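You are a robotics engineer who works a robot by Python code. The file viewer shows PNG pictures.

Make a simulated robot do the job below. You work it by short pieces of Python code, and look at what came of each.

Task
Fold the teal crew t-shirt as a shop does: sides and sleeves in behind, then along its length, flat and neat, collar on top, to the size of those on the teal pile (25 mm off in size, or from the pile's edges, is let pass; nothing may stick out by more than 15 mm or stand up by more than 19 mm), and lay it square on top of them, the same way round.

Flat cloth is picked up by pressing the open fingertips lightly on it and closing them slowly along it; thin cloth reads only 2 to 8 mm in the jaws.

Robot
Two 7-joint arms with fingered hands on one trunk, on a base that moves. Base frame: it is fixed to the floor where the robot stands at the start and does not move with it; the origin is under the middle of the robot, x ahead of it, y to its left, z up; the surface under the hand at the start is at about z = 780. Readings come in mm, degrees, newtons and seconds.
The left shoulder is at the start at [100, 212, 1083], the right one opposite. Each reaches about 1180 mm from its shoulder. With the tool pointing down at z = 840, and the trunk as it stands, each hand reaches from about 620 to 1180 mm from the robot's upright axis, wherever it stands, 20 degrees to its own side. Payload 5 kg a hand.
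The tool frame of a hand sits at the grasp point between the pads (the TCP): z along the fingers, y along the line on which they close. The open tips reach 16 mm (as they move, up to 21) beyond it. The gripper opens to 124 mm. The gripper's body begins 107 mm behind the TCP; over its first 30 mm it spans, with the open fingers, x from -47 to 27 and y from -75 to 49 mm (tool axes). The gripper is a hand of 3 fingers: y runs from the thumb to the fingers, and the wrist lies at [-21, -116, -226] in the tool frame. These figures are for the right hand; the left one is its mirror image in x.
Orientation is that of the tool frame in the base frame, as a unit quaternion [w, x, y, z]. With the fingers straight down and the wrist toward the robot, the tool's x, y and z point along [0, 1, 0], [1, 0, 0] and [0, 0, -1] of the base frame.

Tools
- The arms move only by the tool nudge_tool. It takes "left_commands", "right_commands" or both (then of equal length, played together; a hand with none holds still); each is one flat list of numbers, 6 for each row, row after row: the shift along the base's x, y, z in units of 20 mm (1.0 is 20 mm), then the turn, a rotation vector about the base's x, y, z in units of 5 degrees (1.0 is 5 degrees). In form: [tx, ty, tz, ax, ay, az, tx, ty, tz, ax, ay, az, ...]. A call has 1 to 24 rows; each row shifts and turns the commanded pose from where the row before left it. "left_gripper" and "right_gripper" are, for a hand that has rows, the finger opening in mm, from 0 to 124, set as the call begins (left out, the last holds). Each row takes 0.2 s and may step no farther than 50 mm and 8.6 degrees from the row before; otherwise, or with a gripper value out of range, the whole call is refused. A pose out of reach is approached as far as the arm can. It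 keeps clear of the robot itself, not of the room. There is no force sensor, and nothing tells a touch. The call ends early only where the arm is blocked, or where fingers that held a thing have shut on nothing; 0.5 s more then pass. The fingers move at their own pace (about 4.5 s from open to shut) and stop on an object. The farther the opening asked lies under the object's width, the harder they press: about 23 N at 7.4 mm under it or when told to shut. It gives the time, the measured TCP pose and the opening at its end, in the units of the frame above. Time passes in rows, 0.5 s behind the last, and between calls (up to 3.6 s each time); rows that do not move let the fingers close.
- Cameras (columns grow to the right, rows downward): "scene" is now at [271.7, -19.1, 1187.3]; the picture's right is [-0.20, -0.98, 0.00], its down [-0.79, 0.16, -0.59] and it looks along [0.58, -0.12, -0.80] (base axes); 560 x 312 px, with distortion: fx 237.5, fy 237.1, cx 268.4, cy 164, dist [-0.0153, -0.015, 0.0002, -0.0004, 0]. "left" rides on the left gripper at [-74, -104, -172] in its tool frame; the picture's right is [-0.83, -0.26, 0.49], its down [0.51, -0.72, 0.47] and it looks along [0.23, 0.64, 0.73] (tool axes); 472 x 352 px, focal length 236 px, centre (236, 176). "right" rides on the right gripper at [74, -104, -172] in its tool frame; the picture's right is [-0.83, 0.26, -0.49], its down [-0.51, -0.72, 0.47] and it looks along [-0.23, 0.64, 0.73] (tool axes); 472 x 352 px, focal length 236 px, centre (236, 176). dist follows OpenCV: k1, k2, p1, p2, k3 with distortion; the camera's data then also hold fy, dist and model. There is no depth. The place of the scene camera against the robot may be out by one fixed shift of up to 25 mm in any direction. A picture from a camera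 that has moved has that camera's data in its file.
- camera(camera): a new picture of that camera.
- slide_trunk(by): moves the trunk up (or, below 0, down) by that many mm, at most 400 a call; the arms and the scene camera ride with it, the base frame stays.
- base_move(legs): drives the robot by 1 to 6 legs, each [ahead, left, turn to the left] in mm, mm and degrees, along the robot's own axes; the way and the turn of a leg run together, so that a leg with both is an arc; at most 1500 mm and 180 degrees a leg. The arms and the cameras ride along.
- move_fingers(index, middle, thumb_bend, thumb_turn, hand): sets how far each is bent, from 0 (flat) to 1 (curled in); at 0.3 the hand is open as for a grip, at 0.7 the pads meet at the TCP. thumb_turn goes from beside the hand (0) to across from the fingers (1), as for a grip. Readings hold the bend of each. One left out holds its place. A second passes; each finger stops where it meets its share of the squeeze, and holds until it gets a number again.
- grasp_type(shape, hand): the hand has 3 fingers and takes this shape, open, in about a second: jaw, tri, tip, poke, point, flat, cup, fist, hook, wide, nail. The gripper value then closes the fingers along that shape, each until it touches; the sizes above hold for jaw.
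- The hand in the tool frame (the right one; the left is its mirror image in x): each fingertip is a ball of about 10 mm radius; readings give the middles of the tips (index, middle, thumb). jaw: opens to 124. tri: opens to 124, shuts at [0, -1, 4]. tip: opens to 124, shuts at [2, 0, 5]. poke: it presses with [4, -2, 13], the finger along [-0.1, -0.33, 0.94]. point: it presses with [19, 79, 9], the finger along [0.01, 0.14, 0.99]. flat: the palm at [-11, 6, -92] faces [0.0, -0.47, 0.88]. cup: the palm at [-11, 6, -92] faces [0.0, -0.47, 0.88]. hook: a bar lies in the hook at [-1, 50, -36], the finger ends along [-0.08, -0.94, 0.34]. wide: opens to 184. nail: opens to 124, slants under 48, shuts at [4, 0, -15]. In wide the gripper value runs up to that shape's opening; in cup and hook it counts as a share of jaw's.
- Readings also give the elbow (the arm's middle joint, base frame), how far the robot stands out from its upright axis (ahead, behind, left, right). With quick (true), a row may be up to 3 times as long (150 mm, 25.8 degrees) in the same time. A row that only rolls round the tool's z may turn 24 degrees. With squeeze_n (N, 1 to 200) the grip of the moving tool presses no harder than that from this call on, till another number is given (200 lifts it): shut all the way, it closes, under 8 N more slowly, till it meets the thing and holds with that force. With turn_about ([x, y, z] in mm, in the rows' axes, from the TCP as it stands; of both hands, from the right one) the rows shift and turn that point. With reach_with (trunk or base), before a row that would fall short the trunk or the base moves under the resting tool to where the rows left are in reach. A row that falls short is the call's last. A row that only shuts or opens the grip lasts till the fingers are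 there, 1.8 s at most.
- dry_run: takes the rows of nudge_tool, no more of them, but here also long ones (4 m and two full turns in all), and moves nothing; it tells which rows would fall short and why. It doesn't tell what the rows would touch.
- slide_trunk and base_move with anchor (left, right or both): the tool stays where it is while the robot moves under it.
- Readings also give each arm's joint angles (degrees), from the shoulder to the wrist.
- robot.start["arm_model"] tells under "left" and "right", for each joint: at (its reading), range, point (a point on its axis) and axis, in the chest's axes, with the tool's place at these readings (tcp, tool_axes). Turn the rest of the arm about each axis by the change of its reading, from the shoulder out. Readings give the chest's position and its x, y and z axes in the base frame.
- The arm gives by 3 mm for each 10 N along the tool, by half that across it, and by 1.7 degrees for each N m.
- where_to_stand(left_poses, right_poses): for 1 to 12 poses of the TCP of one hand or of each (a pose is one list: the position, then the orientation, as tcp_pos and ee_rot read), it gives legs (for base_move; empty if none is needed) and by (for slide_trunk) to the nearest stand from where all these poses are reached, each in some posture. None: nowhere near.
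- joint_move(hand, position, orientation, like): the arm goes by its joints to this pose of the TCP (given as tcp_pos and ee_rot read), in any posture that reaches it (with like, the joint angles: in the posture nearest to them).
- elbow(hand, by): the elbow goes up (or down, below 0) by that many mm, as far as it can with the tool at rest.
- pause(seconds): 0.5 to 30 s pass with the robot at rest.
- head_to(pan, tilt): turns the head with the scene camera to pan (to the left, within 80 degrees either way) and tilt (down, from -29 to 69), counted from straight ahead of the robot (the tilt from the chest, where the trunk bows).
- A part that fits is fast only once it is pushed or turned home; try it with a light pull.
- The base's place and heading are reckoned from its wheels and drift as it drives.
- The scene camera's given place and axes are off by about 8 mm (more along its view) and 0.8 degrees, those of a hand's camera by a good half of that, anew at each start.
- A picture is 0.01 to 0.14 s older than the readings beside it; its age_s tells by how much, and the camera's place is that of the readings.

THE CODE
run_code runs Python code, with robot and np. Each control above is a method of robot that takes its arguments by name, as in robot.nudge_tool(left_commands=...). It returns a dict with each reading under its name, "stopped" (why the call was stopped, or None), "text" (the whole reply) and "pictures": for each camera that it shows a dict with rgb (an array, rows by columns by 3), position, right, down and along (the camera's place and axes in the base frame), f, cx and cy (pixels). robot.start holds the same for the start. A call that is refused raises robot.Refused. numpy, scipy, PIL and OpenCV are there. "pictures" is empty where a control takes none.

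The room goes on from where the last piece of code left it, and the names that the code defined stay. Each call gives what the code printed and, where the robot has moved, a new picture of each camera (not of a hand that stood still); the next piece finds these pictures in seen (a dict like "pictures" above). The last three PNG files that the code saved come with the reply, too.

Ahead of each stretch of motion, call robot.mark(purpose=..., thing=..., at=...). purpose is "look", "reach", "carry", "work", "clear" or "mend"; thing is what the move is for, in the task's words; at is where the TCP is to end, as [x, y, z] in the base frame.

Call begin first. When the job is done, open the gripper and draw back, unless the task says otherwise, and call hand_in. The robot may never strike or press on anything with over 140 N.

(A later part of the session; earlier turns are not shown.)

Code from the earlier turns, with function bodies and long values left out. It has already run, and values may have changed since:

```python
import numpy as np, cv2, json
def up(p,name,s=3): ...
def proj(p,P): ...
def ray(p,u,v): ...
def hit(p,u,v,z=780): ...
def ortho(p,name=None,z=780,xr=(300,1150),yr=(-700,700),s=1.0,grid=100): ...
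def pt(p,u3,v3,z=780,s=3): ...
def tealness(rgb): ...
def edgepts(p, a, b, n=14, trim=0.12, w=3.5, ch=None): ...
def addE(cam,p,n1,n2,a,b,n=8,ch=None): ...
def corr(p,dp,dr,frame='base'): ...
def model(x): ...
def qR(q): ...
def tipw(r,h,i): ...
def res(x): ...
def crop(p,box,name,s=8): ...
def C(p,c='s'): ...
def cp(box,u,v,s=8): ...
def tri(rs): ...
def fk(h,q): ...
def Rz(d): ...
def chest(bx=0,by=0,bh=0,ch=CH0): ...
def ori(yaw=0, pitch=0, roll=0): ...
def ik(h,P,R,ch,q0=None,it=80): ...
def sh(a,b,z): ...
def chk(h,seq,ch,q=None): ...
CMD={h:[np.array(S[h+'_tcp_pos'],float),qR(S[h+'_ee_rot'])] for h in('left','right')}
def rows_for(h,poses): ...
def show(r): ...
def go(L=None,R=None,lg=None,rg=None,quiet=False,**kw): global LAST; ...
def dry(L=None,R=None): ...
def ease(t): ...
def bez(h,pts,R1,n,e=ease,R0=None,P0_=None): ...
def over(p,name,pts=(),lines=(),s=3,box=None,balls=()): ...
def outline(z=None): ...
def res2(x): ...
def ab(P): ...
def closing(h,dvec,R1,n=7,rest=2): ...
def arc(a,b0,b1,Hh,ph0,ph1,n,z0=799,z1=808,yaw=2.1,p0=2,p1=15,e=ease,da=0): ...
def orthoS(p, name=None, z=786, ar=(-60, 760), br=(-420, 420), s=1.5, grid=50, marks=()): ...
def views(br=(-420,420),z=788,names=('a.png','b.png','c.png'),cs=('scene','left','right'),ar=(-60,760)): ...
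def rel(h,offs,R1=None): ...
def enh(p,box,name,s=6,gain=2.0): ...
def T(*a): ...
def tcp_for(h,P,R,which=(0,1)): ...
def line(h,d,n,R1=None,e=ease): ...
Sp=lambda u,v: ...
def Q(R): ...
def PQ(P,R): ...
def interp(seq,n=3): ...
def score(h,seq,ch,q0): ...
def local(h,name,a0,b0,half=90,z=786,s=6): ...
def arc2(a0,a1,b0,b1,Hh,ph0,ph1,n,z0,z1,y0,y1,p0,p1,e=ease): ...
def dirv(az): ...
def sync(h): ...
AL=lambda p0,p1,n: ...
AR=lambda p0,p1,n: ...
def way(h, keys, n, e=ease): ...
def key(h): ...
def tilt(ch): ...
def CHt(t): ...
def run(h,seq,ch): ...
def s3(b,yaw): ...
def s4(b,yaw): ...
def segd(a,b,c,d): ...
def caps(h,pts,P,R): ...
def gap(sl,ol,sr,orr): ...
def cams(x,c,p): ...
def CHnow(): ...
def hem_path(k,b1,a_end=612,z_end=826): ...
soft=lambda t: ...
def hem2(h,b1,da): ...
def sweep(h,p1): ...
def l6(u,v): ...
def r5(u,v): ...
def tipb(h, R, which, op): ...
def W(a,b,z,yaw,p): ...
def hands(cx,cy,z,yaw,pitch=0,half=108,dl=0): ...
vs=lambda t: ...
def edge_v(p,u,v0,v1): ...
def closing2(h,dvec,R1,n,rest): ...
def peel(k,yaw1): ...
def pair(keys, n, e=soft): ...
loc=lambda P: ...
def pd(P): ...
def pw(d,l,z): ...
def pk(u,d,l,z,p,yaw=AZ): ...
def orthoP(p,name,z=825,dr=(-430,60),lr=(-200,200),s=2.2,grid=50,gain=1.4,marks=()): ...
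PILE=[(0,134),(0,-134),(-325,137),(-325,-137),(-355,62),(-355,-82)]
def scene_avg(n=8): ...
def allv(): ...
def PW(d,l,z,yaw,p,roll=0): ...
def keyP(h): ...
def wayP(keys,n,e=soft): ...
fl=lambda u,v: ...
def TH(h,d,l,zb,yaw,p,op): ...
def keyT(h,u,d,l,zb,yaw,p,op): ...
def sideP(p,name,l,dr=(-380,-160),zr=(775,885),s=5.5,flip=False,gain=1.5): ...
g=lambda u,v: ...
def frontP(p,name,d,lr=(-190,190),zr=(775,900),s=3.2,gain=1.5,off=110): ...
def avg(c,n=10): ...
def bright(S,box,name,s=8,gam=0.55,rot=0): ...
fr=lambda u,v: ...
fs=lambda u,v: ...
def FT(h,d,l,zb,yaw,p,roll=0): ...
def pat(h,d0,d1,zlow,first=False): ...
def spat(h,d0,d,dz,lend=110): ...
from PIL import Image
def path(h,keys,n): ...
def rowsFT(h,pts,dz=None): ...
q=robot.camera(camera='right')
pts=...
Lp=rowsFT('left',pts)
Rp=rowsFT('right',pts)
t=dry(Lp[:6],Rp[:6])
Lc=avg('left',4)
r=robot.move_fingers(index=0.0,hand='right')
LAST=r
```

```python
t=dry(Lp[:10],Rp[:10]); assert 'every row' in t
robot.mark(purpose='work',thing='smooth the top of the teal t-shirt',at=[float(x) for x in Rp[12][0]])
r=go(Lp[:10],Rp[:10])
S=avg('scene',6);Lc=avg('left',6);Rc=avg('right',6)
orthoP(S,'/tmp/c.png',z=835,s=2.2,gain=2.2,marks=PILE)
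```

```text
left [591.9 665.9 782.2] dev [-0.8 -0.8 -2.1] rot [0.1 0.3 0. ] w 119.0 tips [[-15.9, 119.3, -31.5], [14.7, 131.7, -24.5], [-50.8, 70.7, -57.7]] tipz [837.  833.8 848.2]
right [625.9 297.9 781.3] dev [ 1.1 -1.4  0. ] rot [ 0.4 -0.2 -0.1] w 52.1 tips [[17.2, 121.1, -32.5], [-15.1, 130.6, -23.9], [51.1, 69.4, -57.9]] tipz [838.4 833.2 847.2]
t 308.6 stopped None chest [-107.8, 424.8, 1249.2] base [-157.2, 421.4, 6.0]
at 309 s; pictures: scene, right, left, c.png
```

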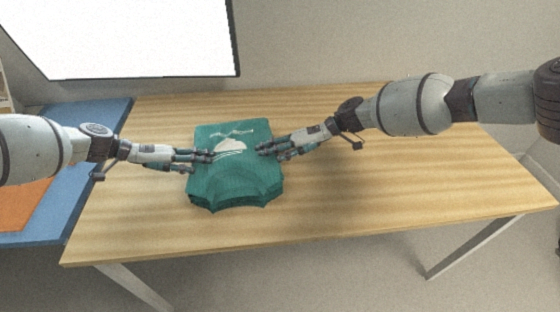

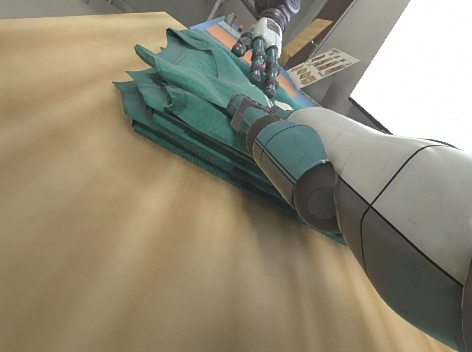

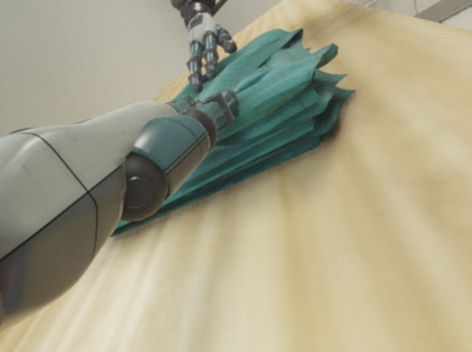

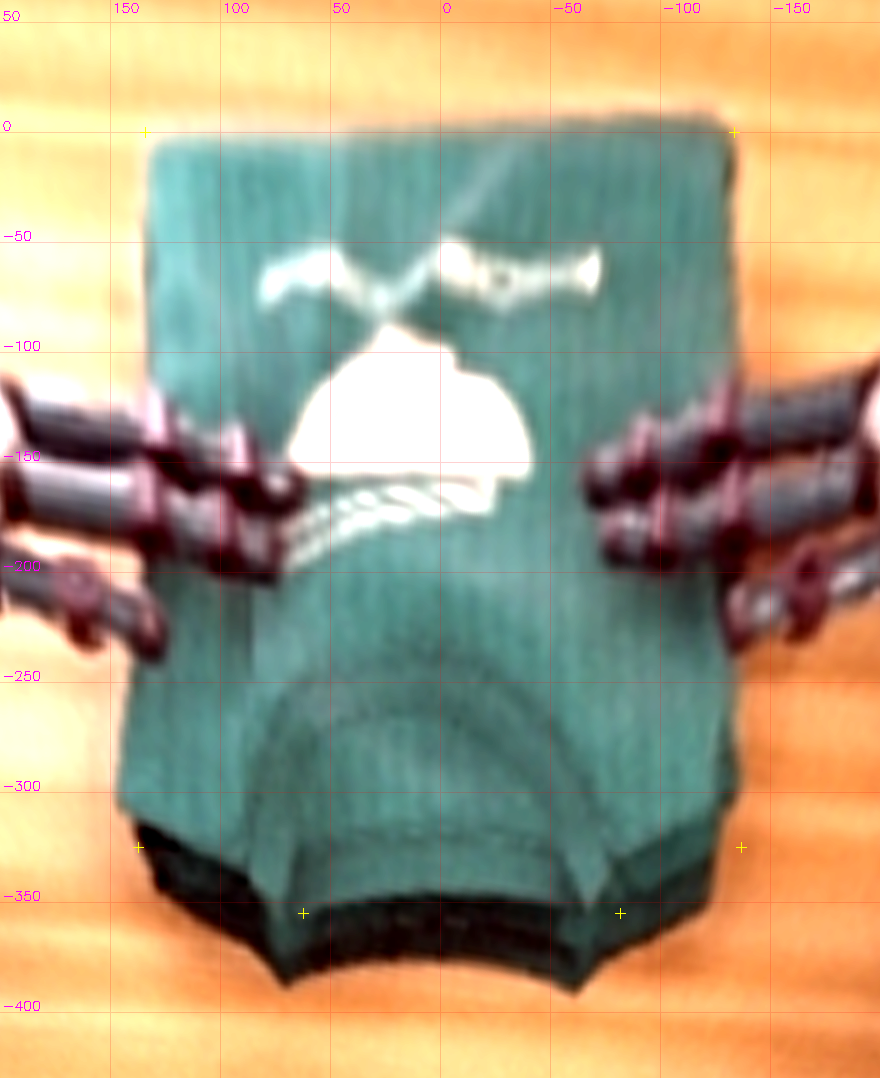

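```python
print(pd(Lc['position']),Lc['position'],pd(Rc['position']),Rc['position'])
for h in('left','right'): print(h,[ (np.round(pd(tipw(LAST,h,i))).tolist(),round(tipw(LAST,h,i)[2]-10)) for i in range(3)])
sideP(Lc,'/tmp/a.png',0,dr=(-420,-80),zr=(735,905),s=4,flip=True)
sideP(Rc,'/tmp/b.png',0,dr=(-420,-80),zr=(735,905),s=4)
bright(S,(170,105,310,225),'/tmp/c.png',s=9,gam=.9)
```

```text
[-298.4  324.7] [488.4 798.4 915.1] [-291.3 -323.1] [552.  153.8 913.1]
left [([-210.0, 77.0], 837), ([-177.0, 67.0], 834), ([-251.0, 127.0], 848)]
right [([-209.0, -79.0], 838), ([-176.0, -71.0], 833), ([-250.0, -131.0], 847)]
at 309 s; pictures: a.png, b.png, c.png
```

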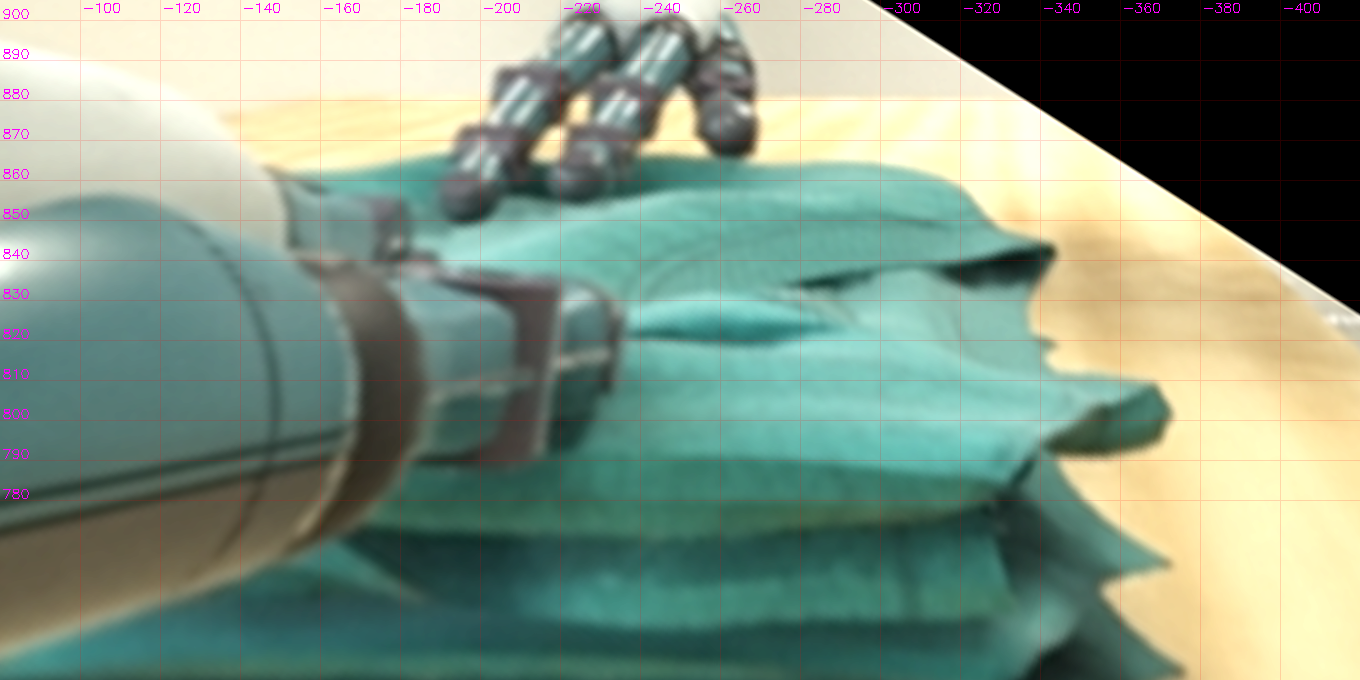

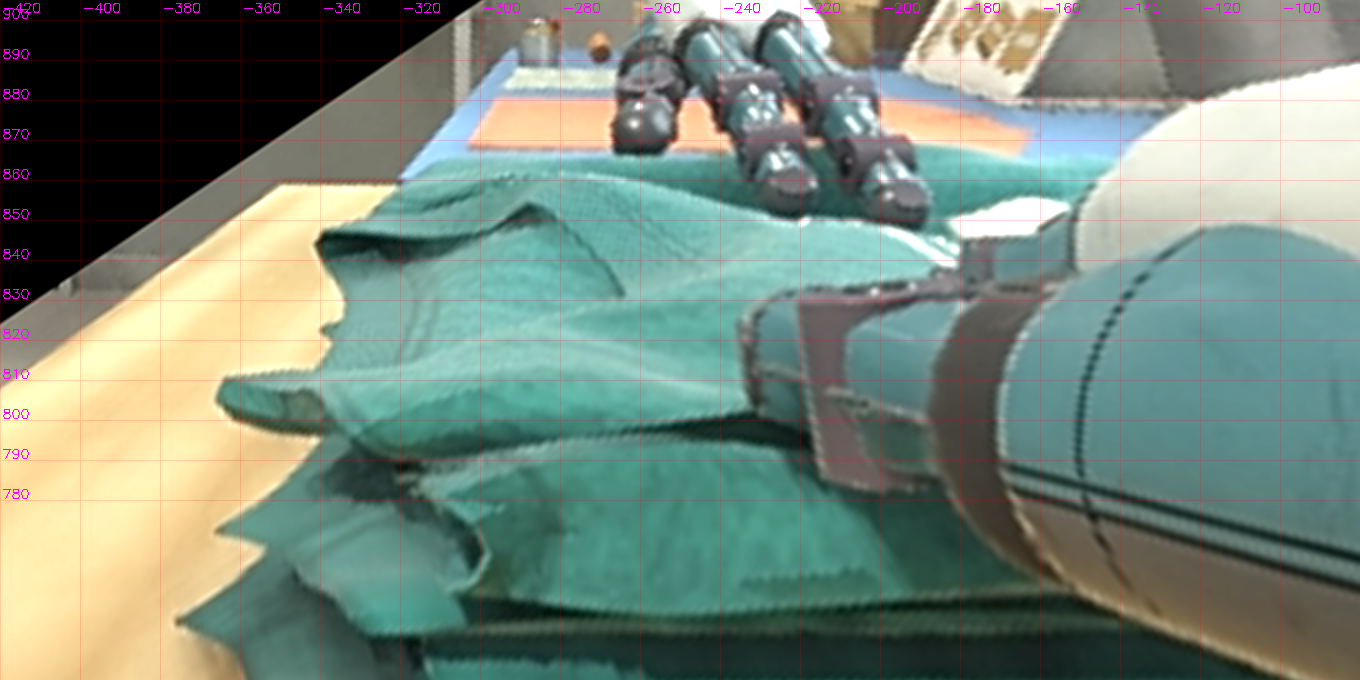

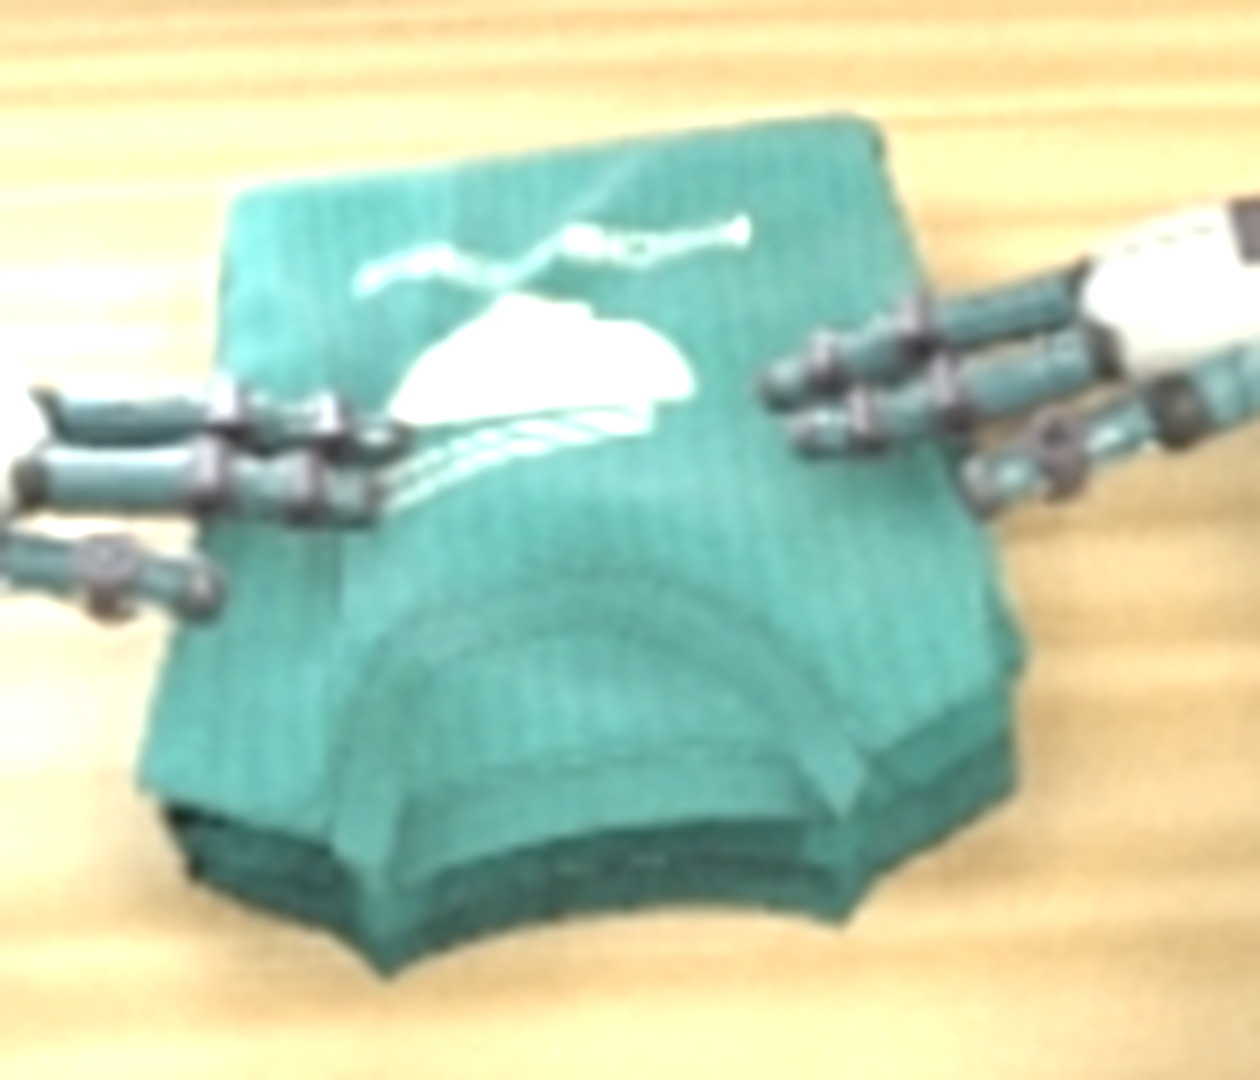

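```python
ptsL=[(-193,73,838,83,17),(-193,72,848,83,18),(-193,73,858,83,20),(-193,76,866,84,22),(-193,80,870,84,23),(-193,82,871,84,23)]
ptsR=[(-193,74,831,83,18),(-193,75,828,83,19),(-193,78,827,83,19.5),(-193,83,827,83,20),(-193,88,827,83,20.5),(-193,91,827,83,21)]
Lp=rowsFT('left',ptsL);Rp=rowsFT('right',ptsR)
t=dry(Lp,Rp); assert 'every row' in t
robot.mark(purpose='mend',thing='draw the top of the teal t-shirt back square',at=[float(x) for x in Rp[-1][0]])
r=go(Lp,Rp)
S=avg('scene',6);Lc=avg('left',6);Rc=avg('right',6)
orthoP(S,'/tmp/c.png',z=835,s=2.2,gain=2.2,marks=PILE)
print(pd(Lc['position']),Lc['position'],pd(Rc['position']),Rc['position'])
sideP(Lc,'/tmp/a.png',0,dr=(-420,-80),zr=(735,905),s=4,flip=True)
sideP(Rc,'/tmp/b.png',0,dr=(-420,-80),zr=(735,905),s=4)
```

```text
left [594.5 667.5 807.7] dev [-0.7 -0.6 -2.3] rot [ 0.3  0.2 -0. ] w 119.0 tips [[-16.6, 118.3, -30.2], [14.7, 131.7, -24.5], [-50.8, 70.7, -57.7]] tipz [871.2 871.1 878.3]
right [628.4 285.3 766.7] dev [ 2.  -1.7  0. ] rot [ 0.6 -0.3  0.2] w 52.1 tips [[17.2, 121.1, -32.5], [-15.2, 132.4, -24.9], [51.1, 69.4, -57.9]] tipz [831.4 828.6 835.8]
t 310.4 stopped None chest [-107.6, 424.9, 1249.2] base [-157.2, 421.4, 6.0]
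[-295.   340.2] [490.5 814.2 924.6] [-290.9 -345.7] [554.4 131.2 887.3]
at 310 s; pictures: scene, right, left, c.png, a.png, b.png
```

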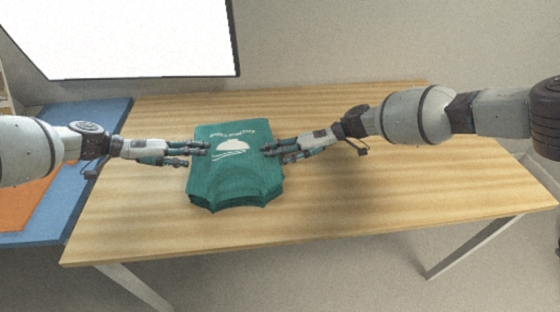

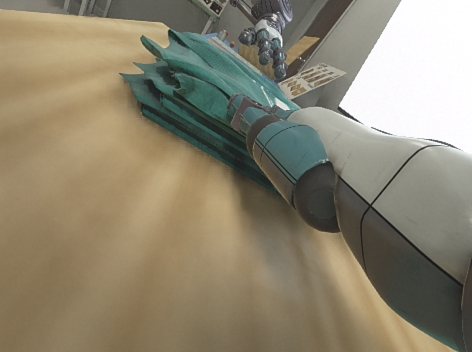

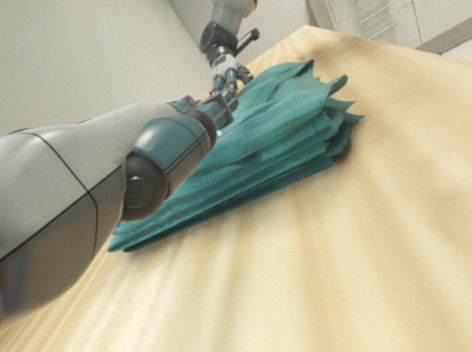

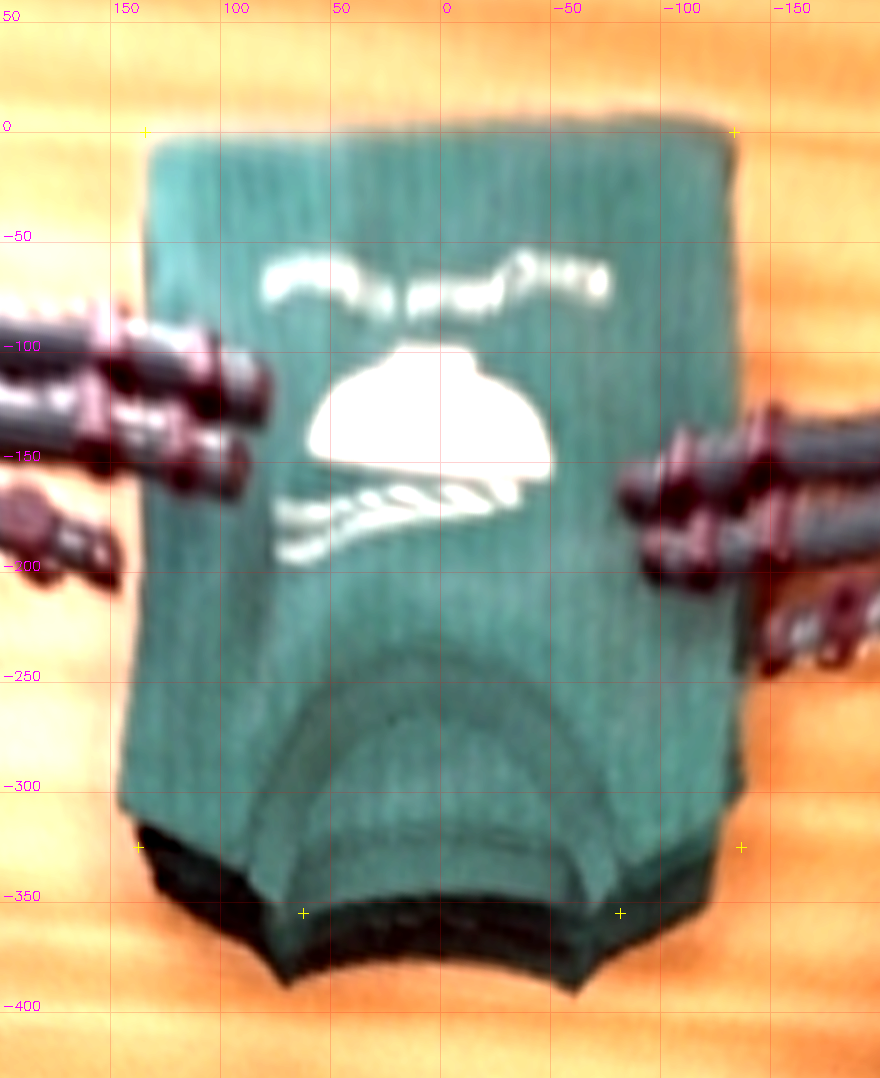

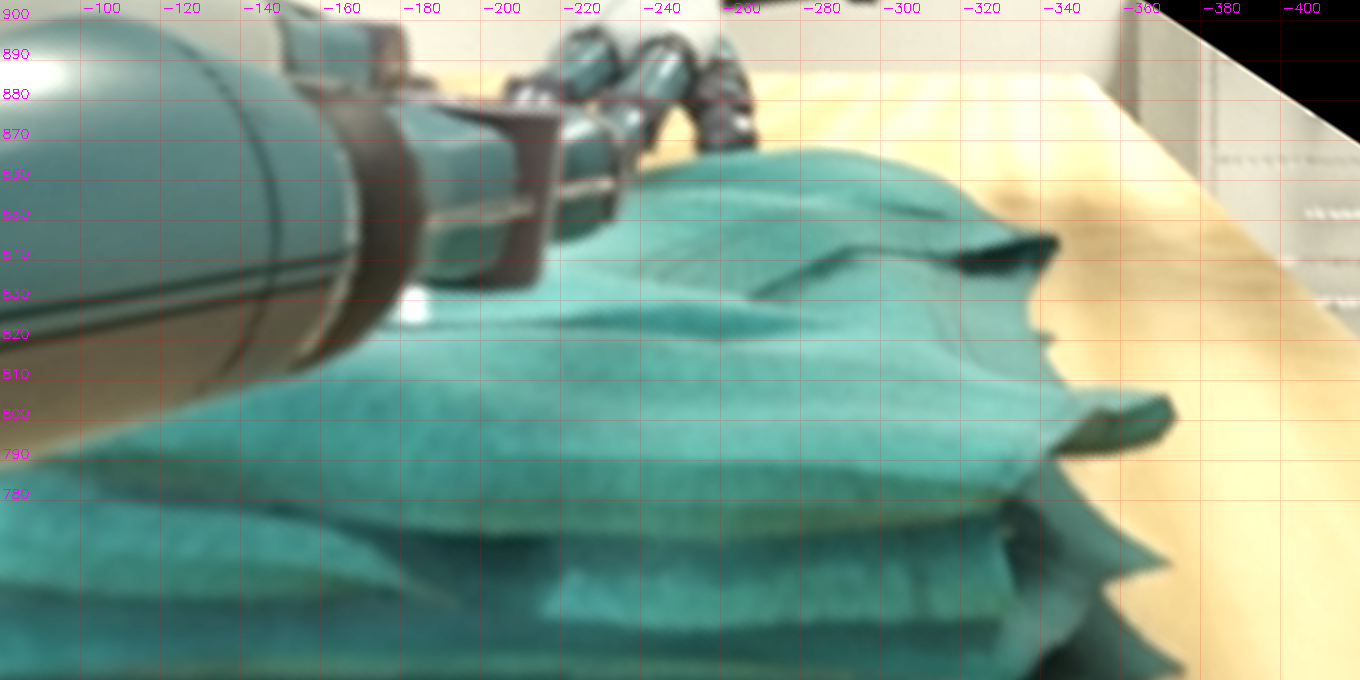

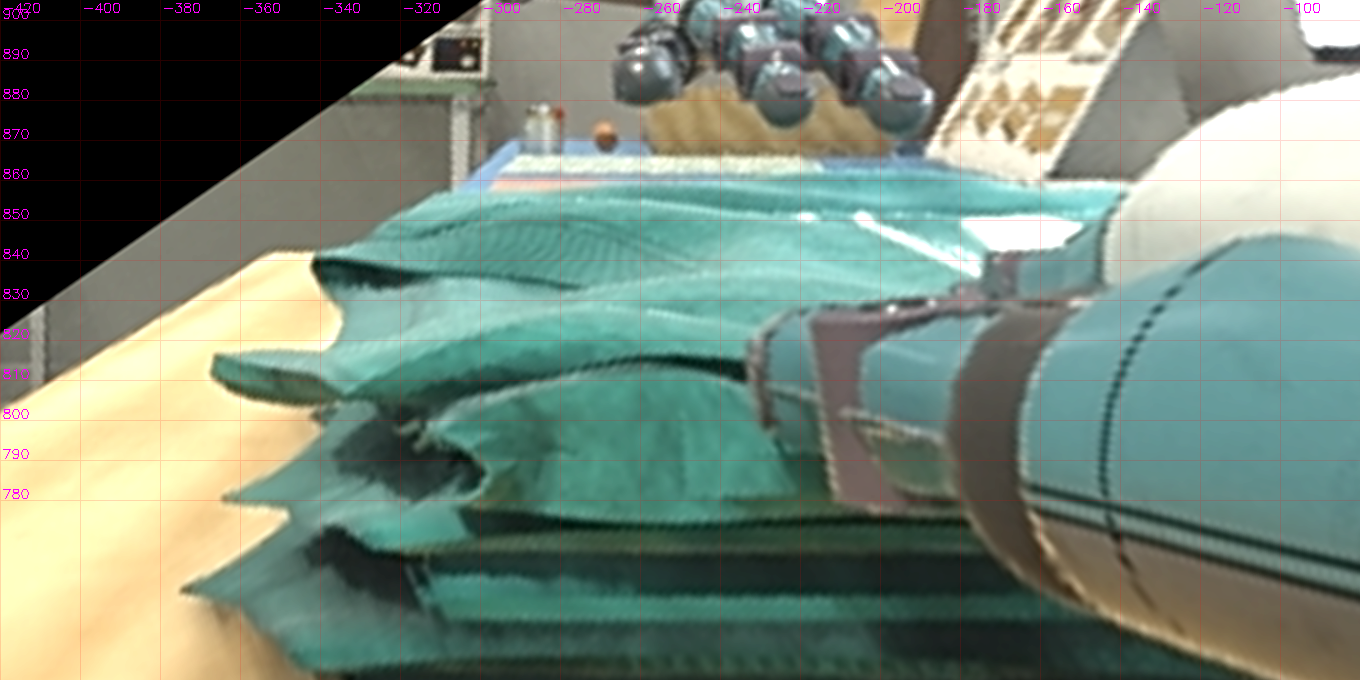

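```python
ptsL=[(-192,85,871,84,24),(-190,88,870,85,25),(-188,90,864,85,26),(-187,91,852,86,27),(-187,91,838,86,27.5),(-187,91,826,86,28),(-187,91,821,86,28),(-187,91,820,86,28),(-187,91,823,86,28),(-187,91,840,86,27.5),(-187,93,858,85,27),(-184,100,872,83,26.5)]
ptsR=[(-193,94,827,83,22),(-193,98,827,83.5,23),(-193,101,827,84,24),(-193,102,826,84,25),(-193,102,824,84,26),(-193,102,822,84,27),(-193,102,821,84,27.5),(-193,102,821,84,27.5),(-193,102,824,84,27.5),(-193,102,841,84,27),(-190,102,859,84,27),(-184,104,873,83,26.5)]
Lp=rowsFT('left',ptsL);Rp=rowsFT('right',ptsR)
t=dry(Lp,Rp); assert 'every row' in t
robot.mark(purpose='work',thing='smooth and pat the teal t-shirt flat',at=[float(x) for x in Lp[7][0]])
r=go(Lp,Rp)
S=avg('scene',6);Lc=avg('left',6);Rc=avg('right',6)
orthoP(S,'/tmp/c.png',z=835,s=2.2,gain=2.2,marks=PILE)
print(pd(Lc['position']),Lc['position'],pd(Rc['position']),Rc['position'])
sideP(Lc,'/tmp/a.png',0,dr=(-420,-80),zr=(735,905),s=4,flip=True)
sideP(Rc,'/tmp/b.png',0,dr=(-420,-80),zr=(735,905),s=4)
```

```text
left [600.1 681.8 801.9] dev [-1.7 -0.1 -2.9] rot [-0.   0.1  0. ] w 119.0 tips [[-16.6, 118.3, -30.2], [14.7, 131.7, -24.5], [-50.8, 70.7, -57.7]] tipz [871.7 872.6 875.2]
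right [637.4 281.  802.7] dev [ 0.6 -1.  -0.1] rot [ 0.5 -0.2 -0.2] w 52.3 tips [[15.5, 120.6, -33.0], [-15.3, 131.0, -23.9], [51.1, 69.4, -57.9]] tipz [876.7 873.5 875.6]
t 313.3 stopped None chest [-107.6, 425.1, 1248.0] base [-157.3, 421.5, 6.0]
[-291.5  359.5] [492.2 833.8 907.7] [-283.7 -360.9] [562.8 116.8 908.2]
at 313 s; pictures: scene, right, left, c.png, a.png, b.png
```

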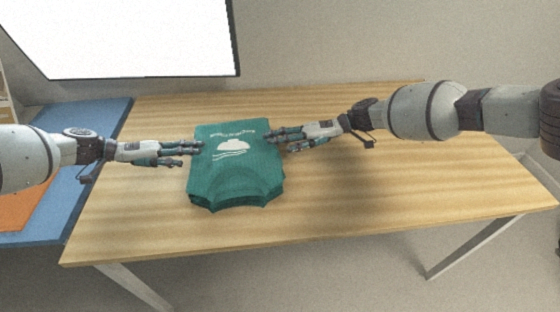

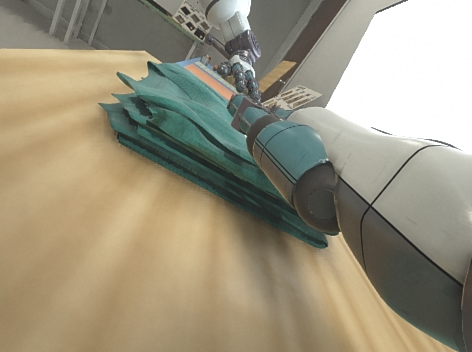

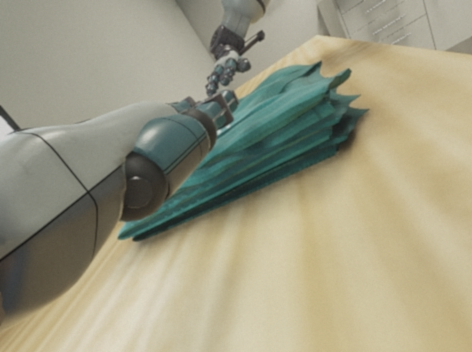

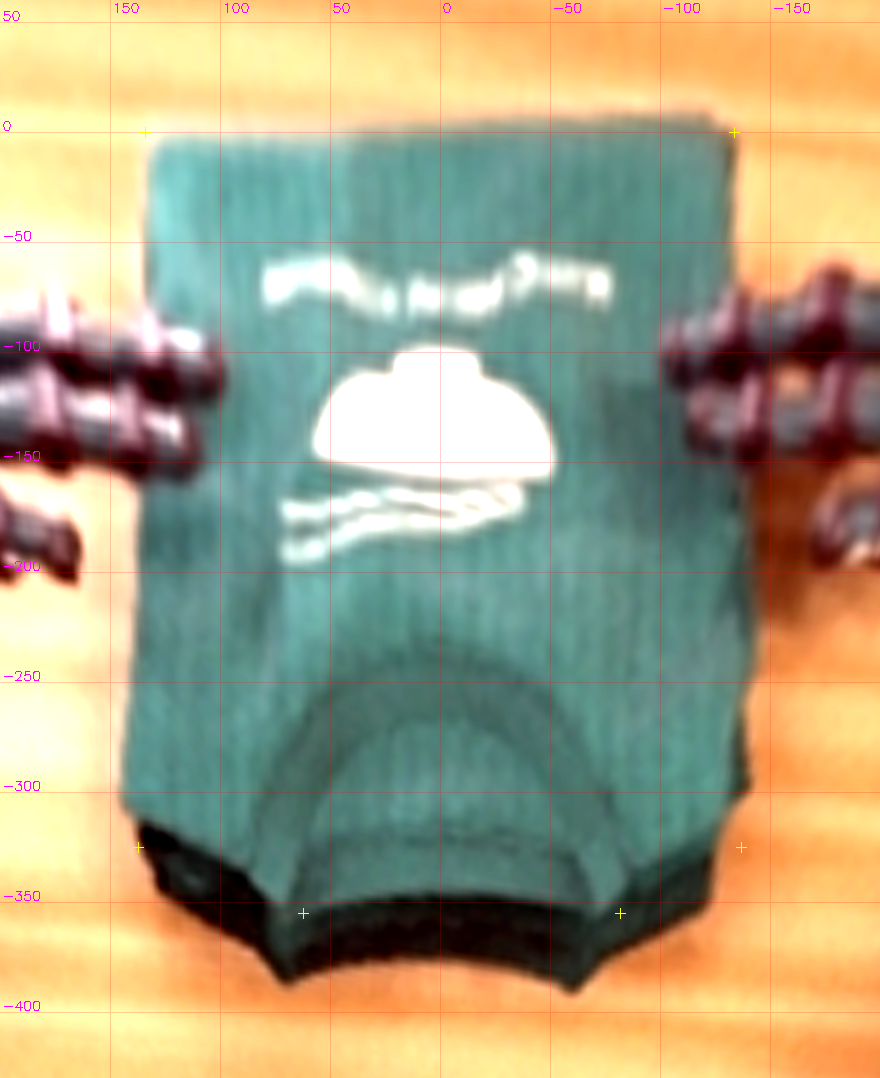

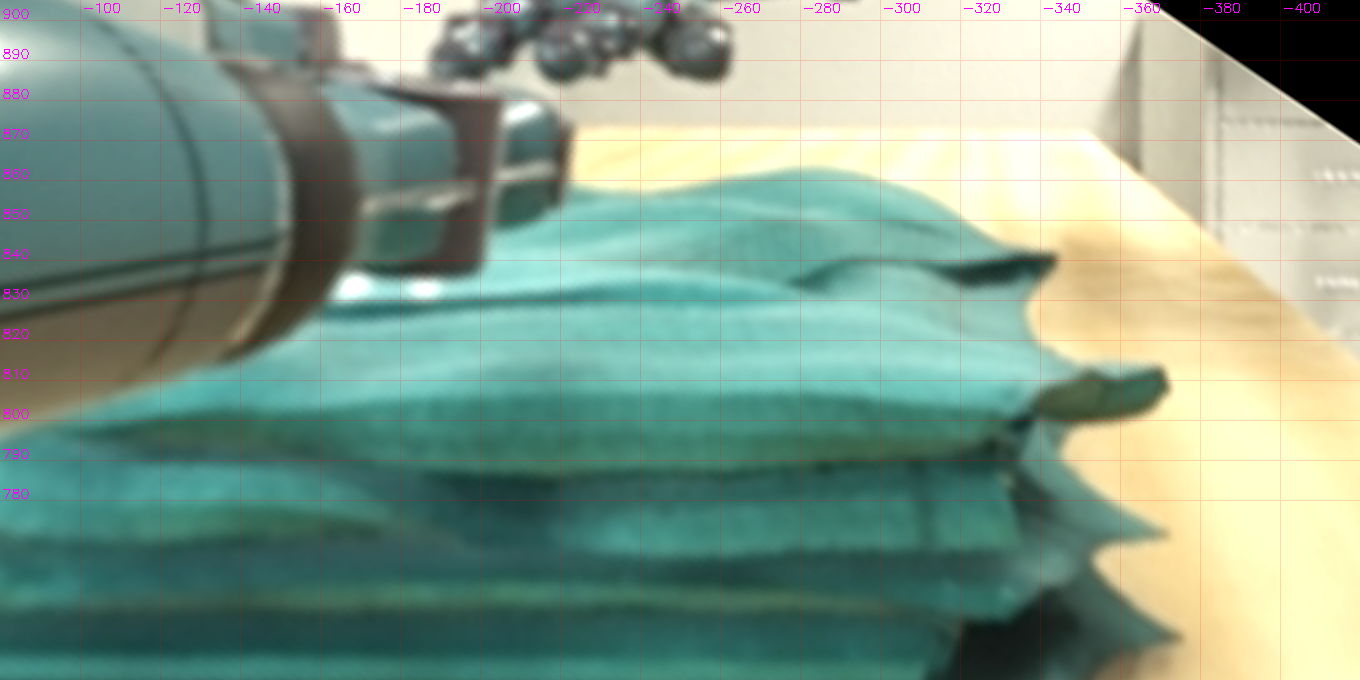

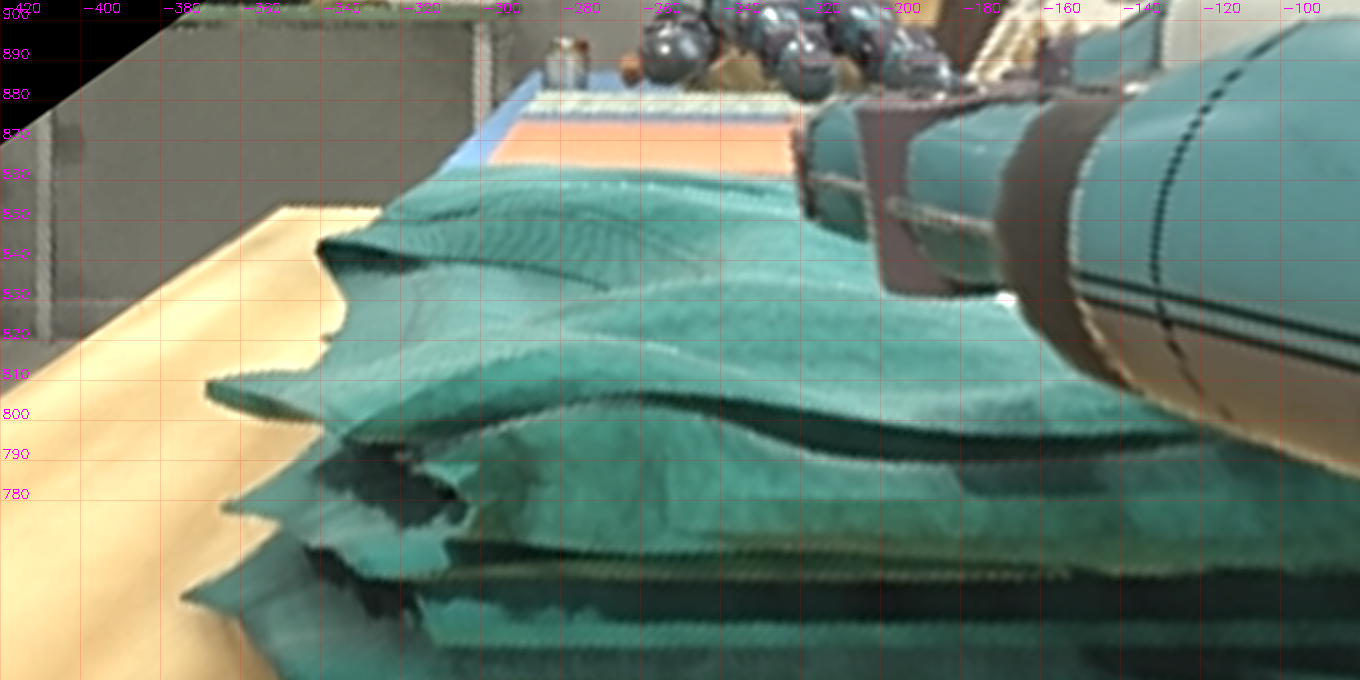

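```python
keys=[[0,-184,102,874,83,26.5],[.5,-180,180,886,71,26],[1,-170,255,892,56,25]]
Lp=path('left',keys,9);Rp=path('right',keys,9)
t=dry(Lp,Rp); print(t); assert 'every row' in t
robot.mark(purpose='clear',thing='folded teal t-shirt on the pile',at=[float(x) for x in Rp[-1][0]])
r=go(Lp,Rp)
S=avg('scene',8);Lc=avg('left',8);Rc=avg('right',8)
orthoP(S,'/tmp/c.png',z=830,s=2.2,gain=2.0,marks=PILE)
print(pd(Lc['position']),Lc['position'],pd(Rc['position']),Rc['position'])
sideP(Lc,'/tmp/a.png',-105,dr=(-400,60),zr=(745,885),s=3.2,flip=True)
sideP(Rc,'/tmp/b.png',105,dr=(-400,60),zr=(745,885),s=3.2)
```

```text
every row is in reach
left fingertips at the last pose, as now bent (base frame): [[605.0, 736.0, 900.0], [638.0, 744.0, 900.0], [543.0, 756.0, 905.0]]
right fingertips at the last pose, as now bent (base frame): [[652.0, 233.0, 907.0], [685.0, 229.0, 903.0], [594.0, 200.0, 907.0]]
left [557.9 819.  822.2] dev [-1.1 -0.3 -2.7] rot [ 0.2  0.1 -0.1] w 119.0 tips [[-16.6, 118.3, -30.2], [14.7, 131.7, -24.5], [-50.8, 70.7, -57.7]] tipz [889.2 889.6 894.1]
right [620.  142.1 825.2] dev [ 1.9 -1.1  0.3] rot [ 0.6 -0.3  0.1] w 52.3 tips [[15.5, 120.6, -33.0], [-15.3, 131.0, -23.9], [51.1, 69.4, -57.9]] tipz [897.2 893.4 897.5]
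t 315.6 stopped None chest [-107.8, 424.7, 1249.3] base [-157.2, 421.4, 6.0]
[-382.3  437.2] [395.  903.3 932.7] [-373.5 -438.9] [480.1  31.2 934.5]
at 316 s; pictures: scene, right, left, c.png, a.png, b.png
```

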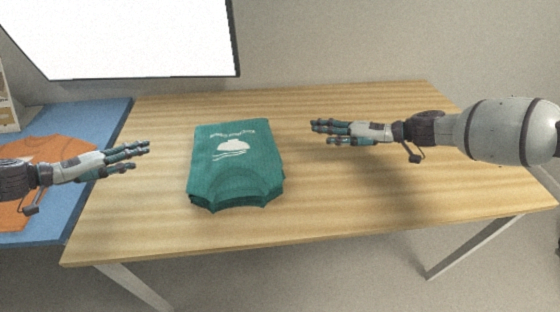

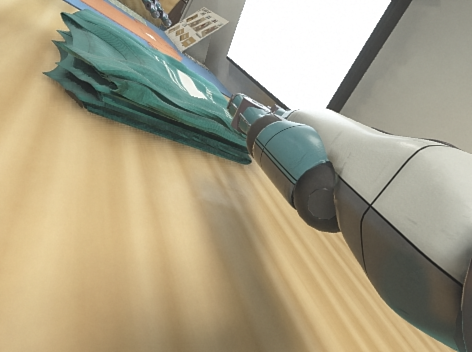

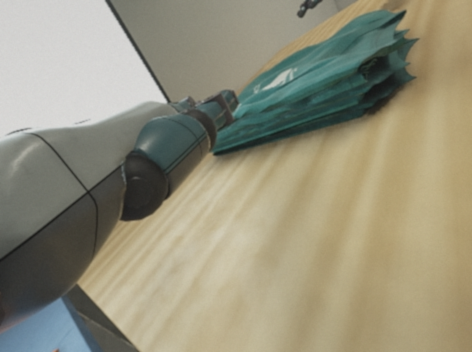

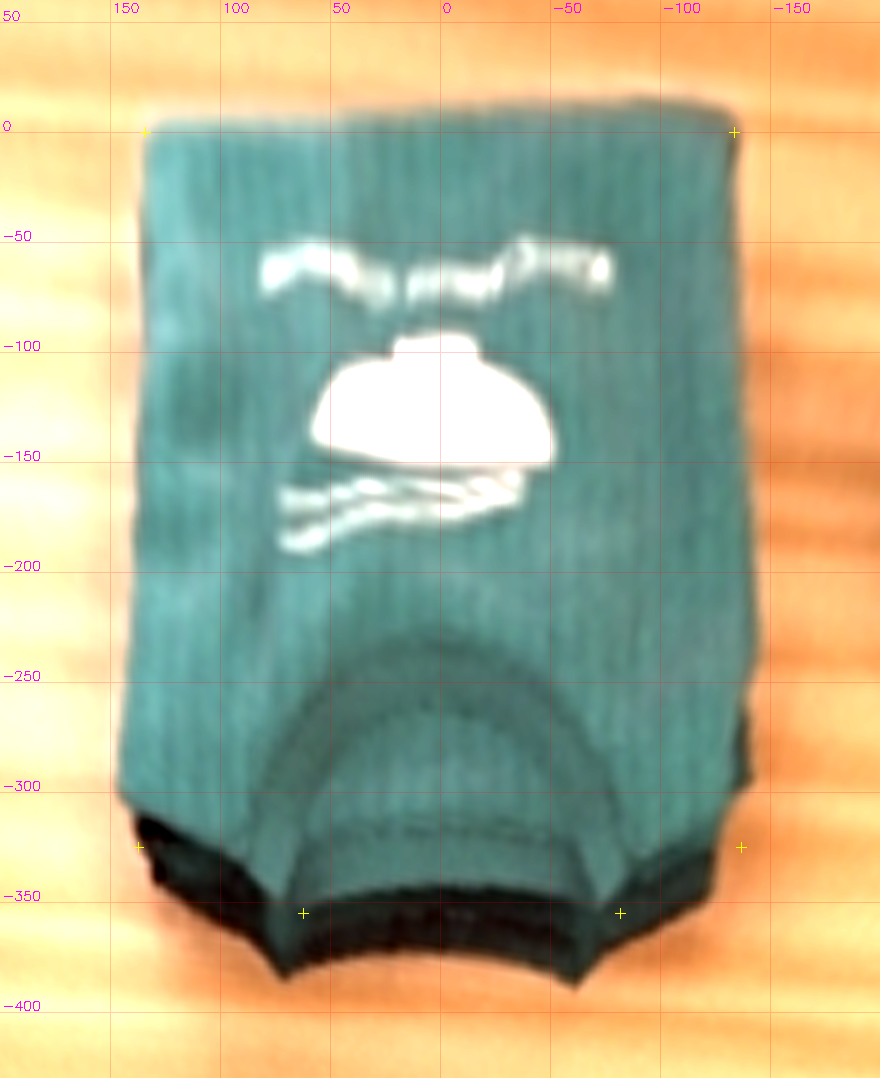

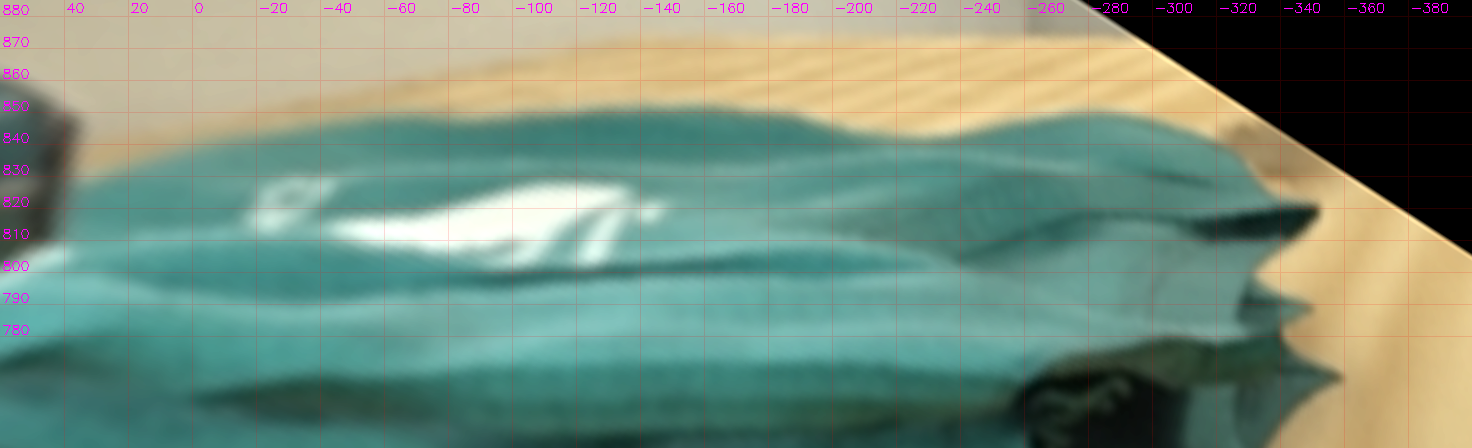

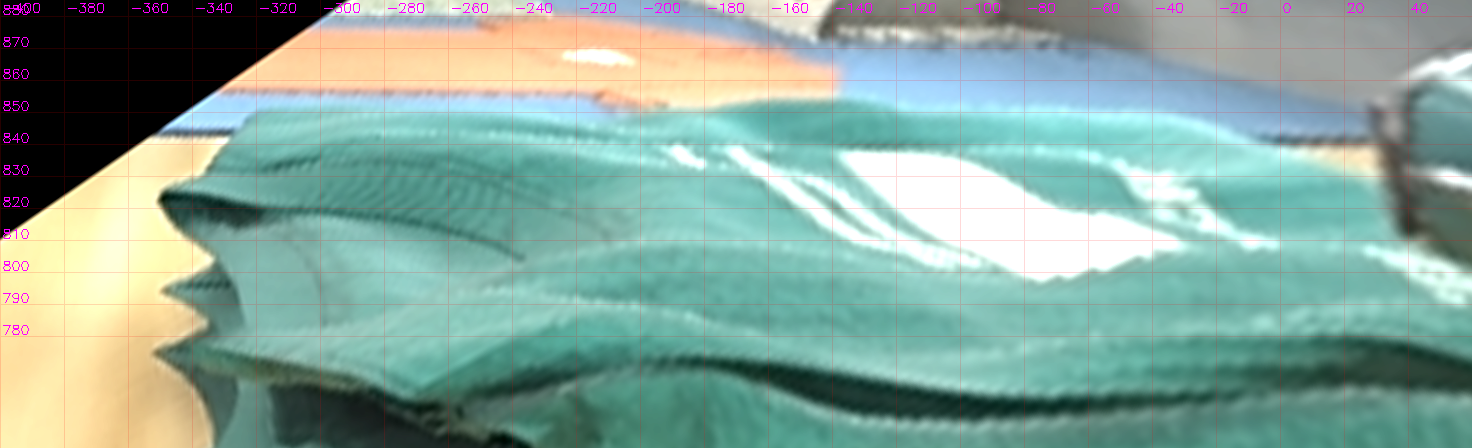

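```python
keys=[[0,-170,255,892,56,25],[.45,-180,272,955,48,25],[1,-200,290,1010,38,25]]
Lp=path('left',keys,8);Rp=path('right',keys,8)
t=dry(Lp,Rp); print(t); assert 'every row' in t
robot.mark(purpose='clear',thing='folded teal t-shirt on the pile',at=[float(x) for x in Rp[-1][0]])
r=go(Lp,Rp,lg=124,rg=124)
print(r['left_shape'],r['right_shape'])
S=avg('scene',8);Lc=avg('left',8);Rc=avg('right',8)
orthoP(S,'/tmp/c.png',z=833,s=2.2,gain=1.4,marks=PILE)
Image.fromarray(Lc['rgb']).resize((1180,880),Image.BICUBIC).save('/tmp/l.png')
Image.fromarray(Rc['rgb']).resize((1180,880),Image.BICUBIC).save('/tmp/r.png')
```

```text
every row is in reach
left fingertips at the last pose, as now bent (base frame): [[574.0, 763.0, 1018.0], [603.0, 781.0, 1018.0], [509.0, 764.0, 1023.0]]
right fingertips at the last pose, as now bent (base frame): [[626.0, 200.0, 1025.0], [657.0, 186.0, 1021.0], [561.0, 187.0, 1025.0]]
left [503.9 827.8 941.3] dev [-0.8 -0.3 -1.6] rot [ 0.  -0.   0.1] w 119.0 tips [[-16.6, 118.3, -30.2], [14.7, 131.7, -24.5], [-50.8, 70.7, -57.7]] tipz [1008.7 1009.2 1013.4]
right [567.6 124.  943.1] dev [ 1.4 -1.1  0.2] rot [ 0.3 -0.4  0.2] w 0.0 tips [[14.9, 114.0, -23.9], [-15.3, 131.0, -23.9], [51.1, 69.4, -57.9]] tipz [1003.7 1011.  1015.2]
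t 317.7 stopped None chest [-107.5, 425.0, 1248.6] base [-157.3, 421.4, 6.0]
flat flat
at 318 s; pictures: scene, right, left, c.png, l.png, r.png
```

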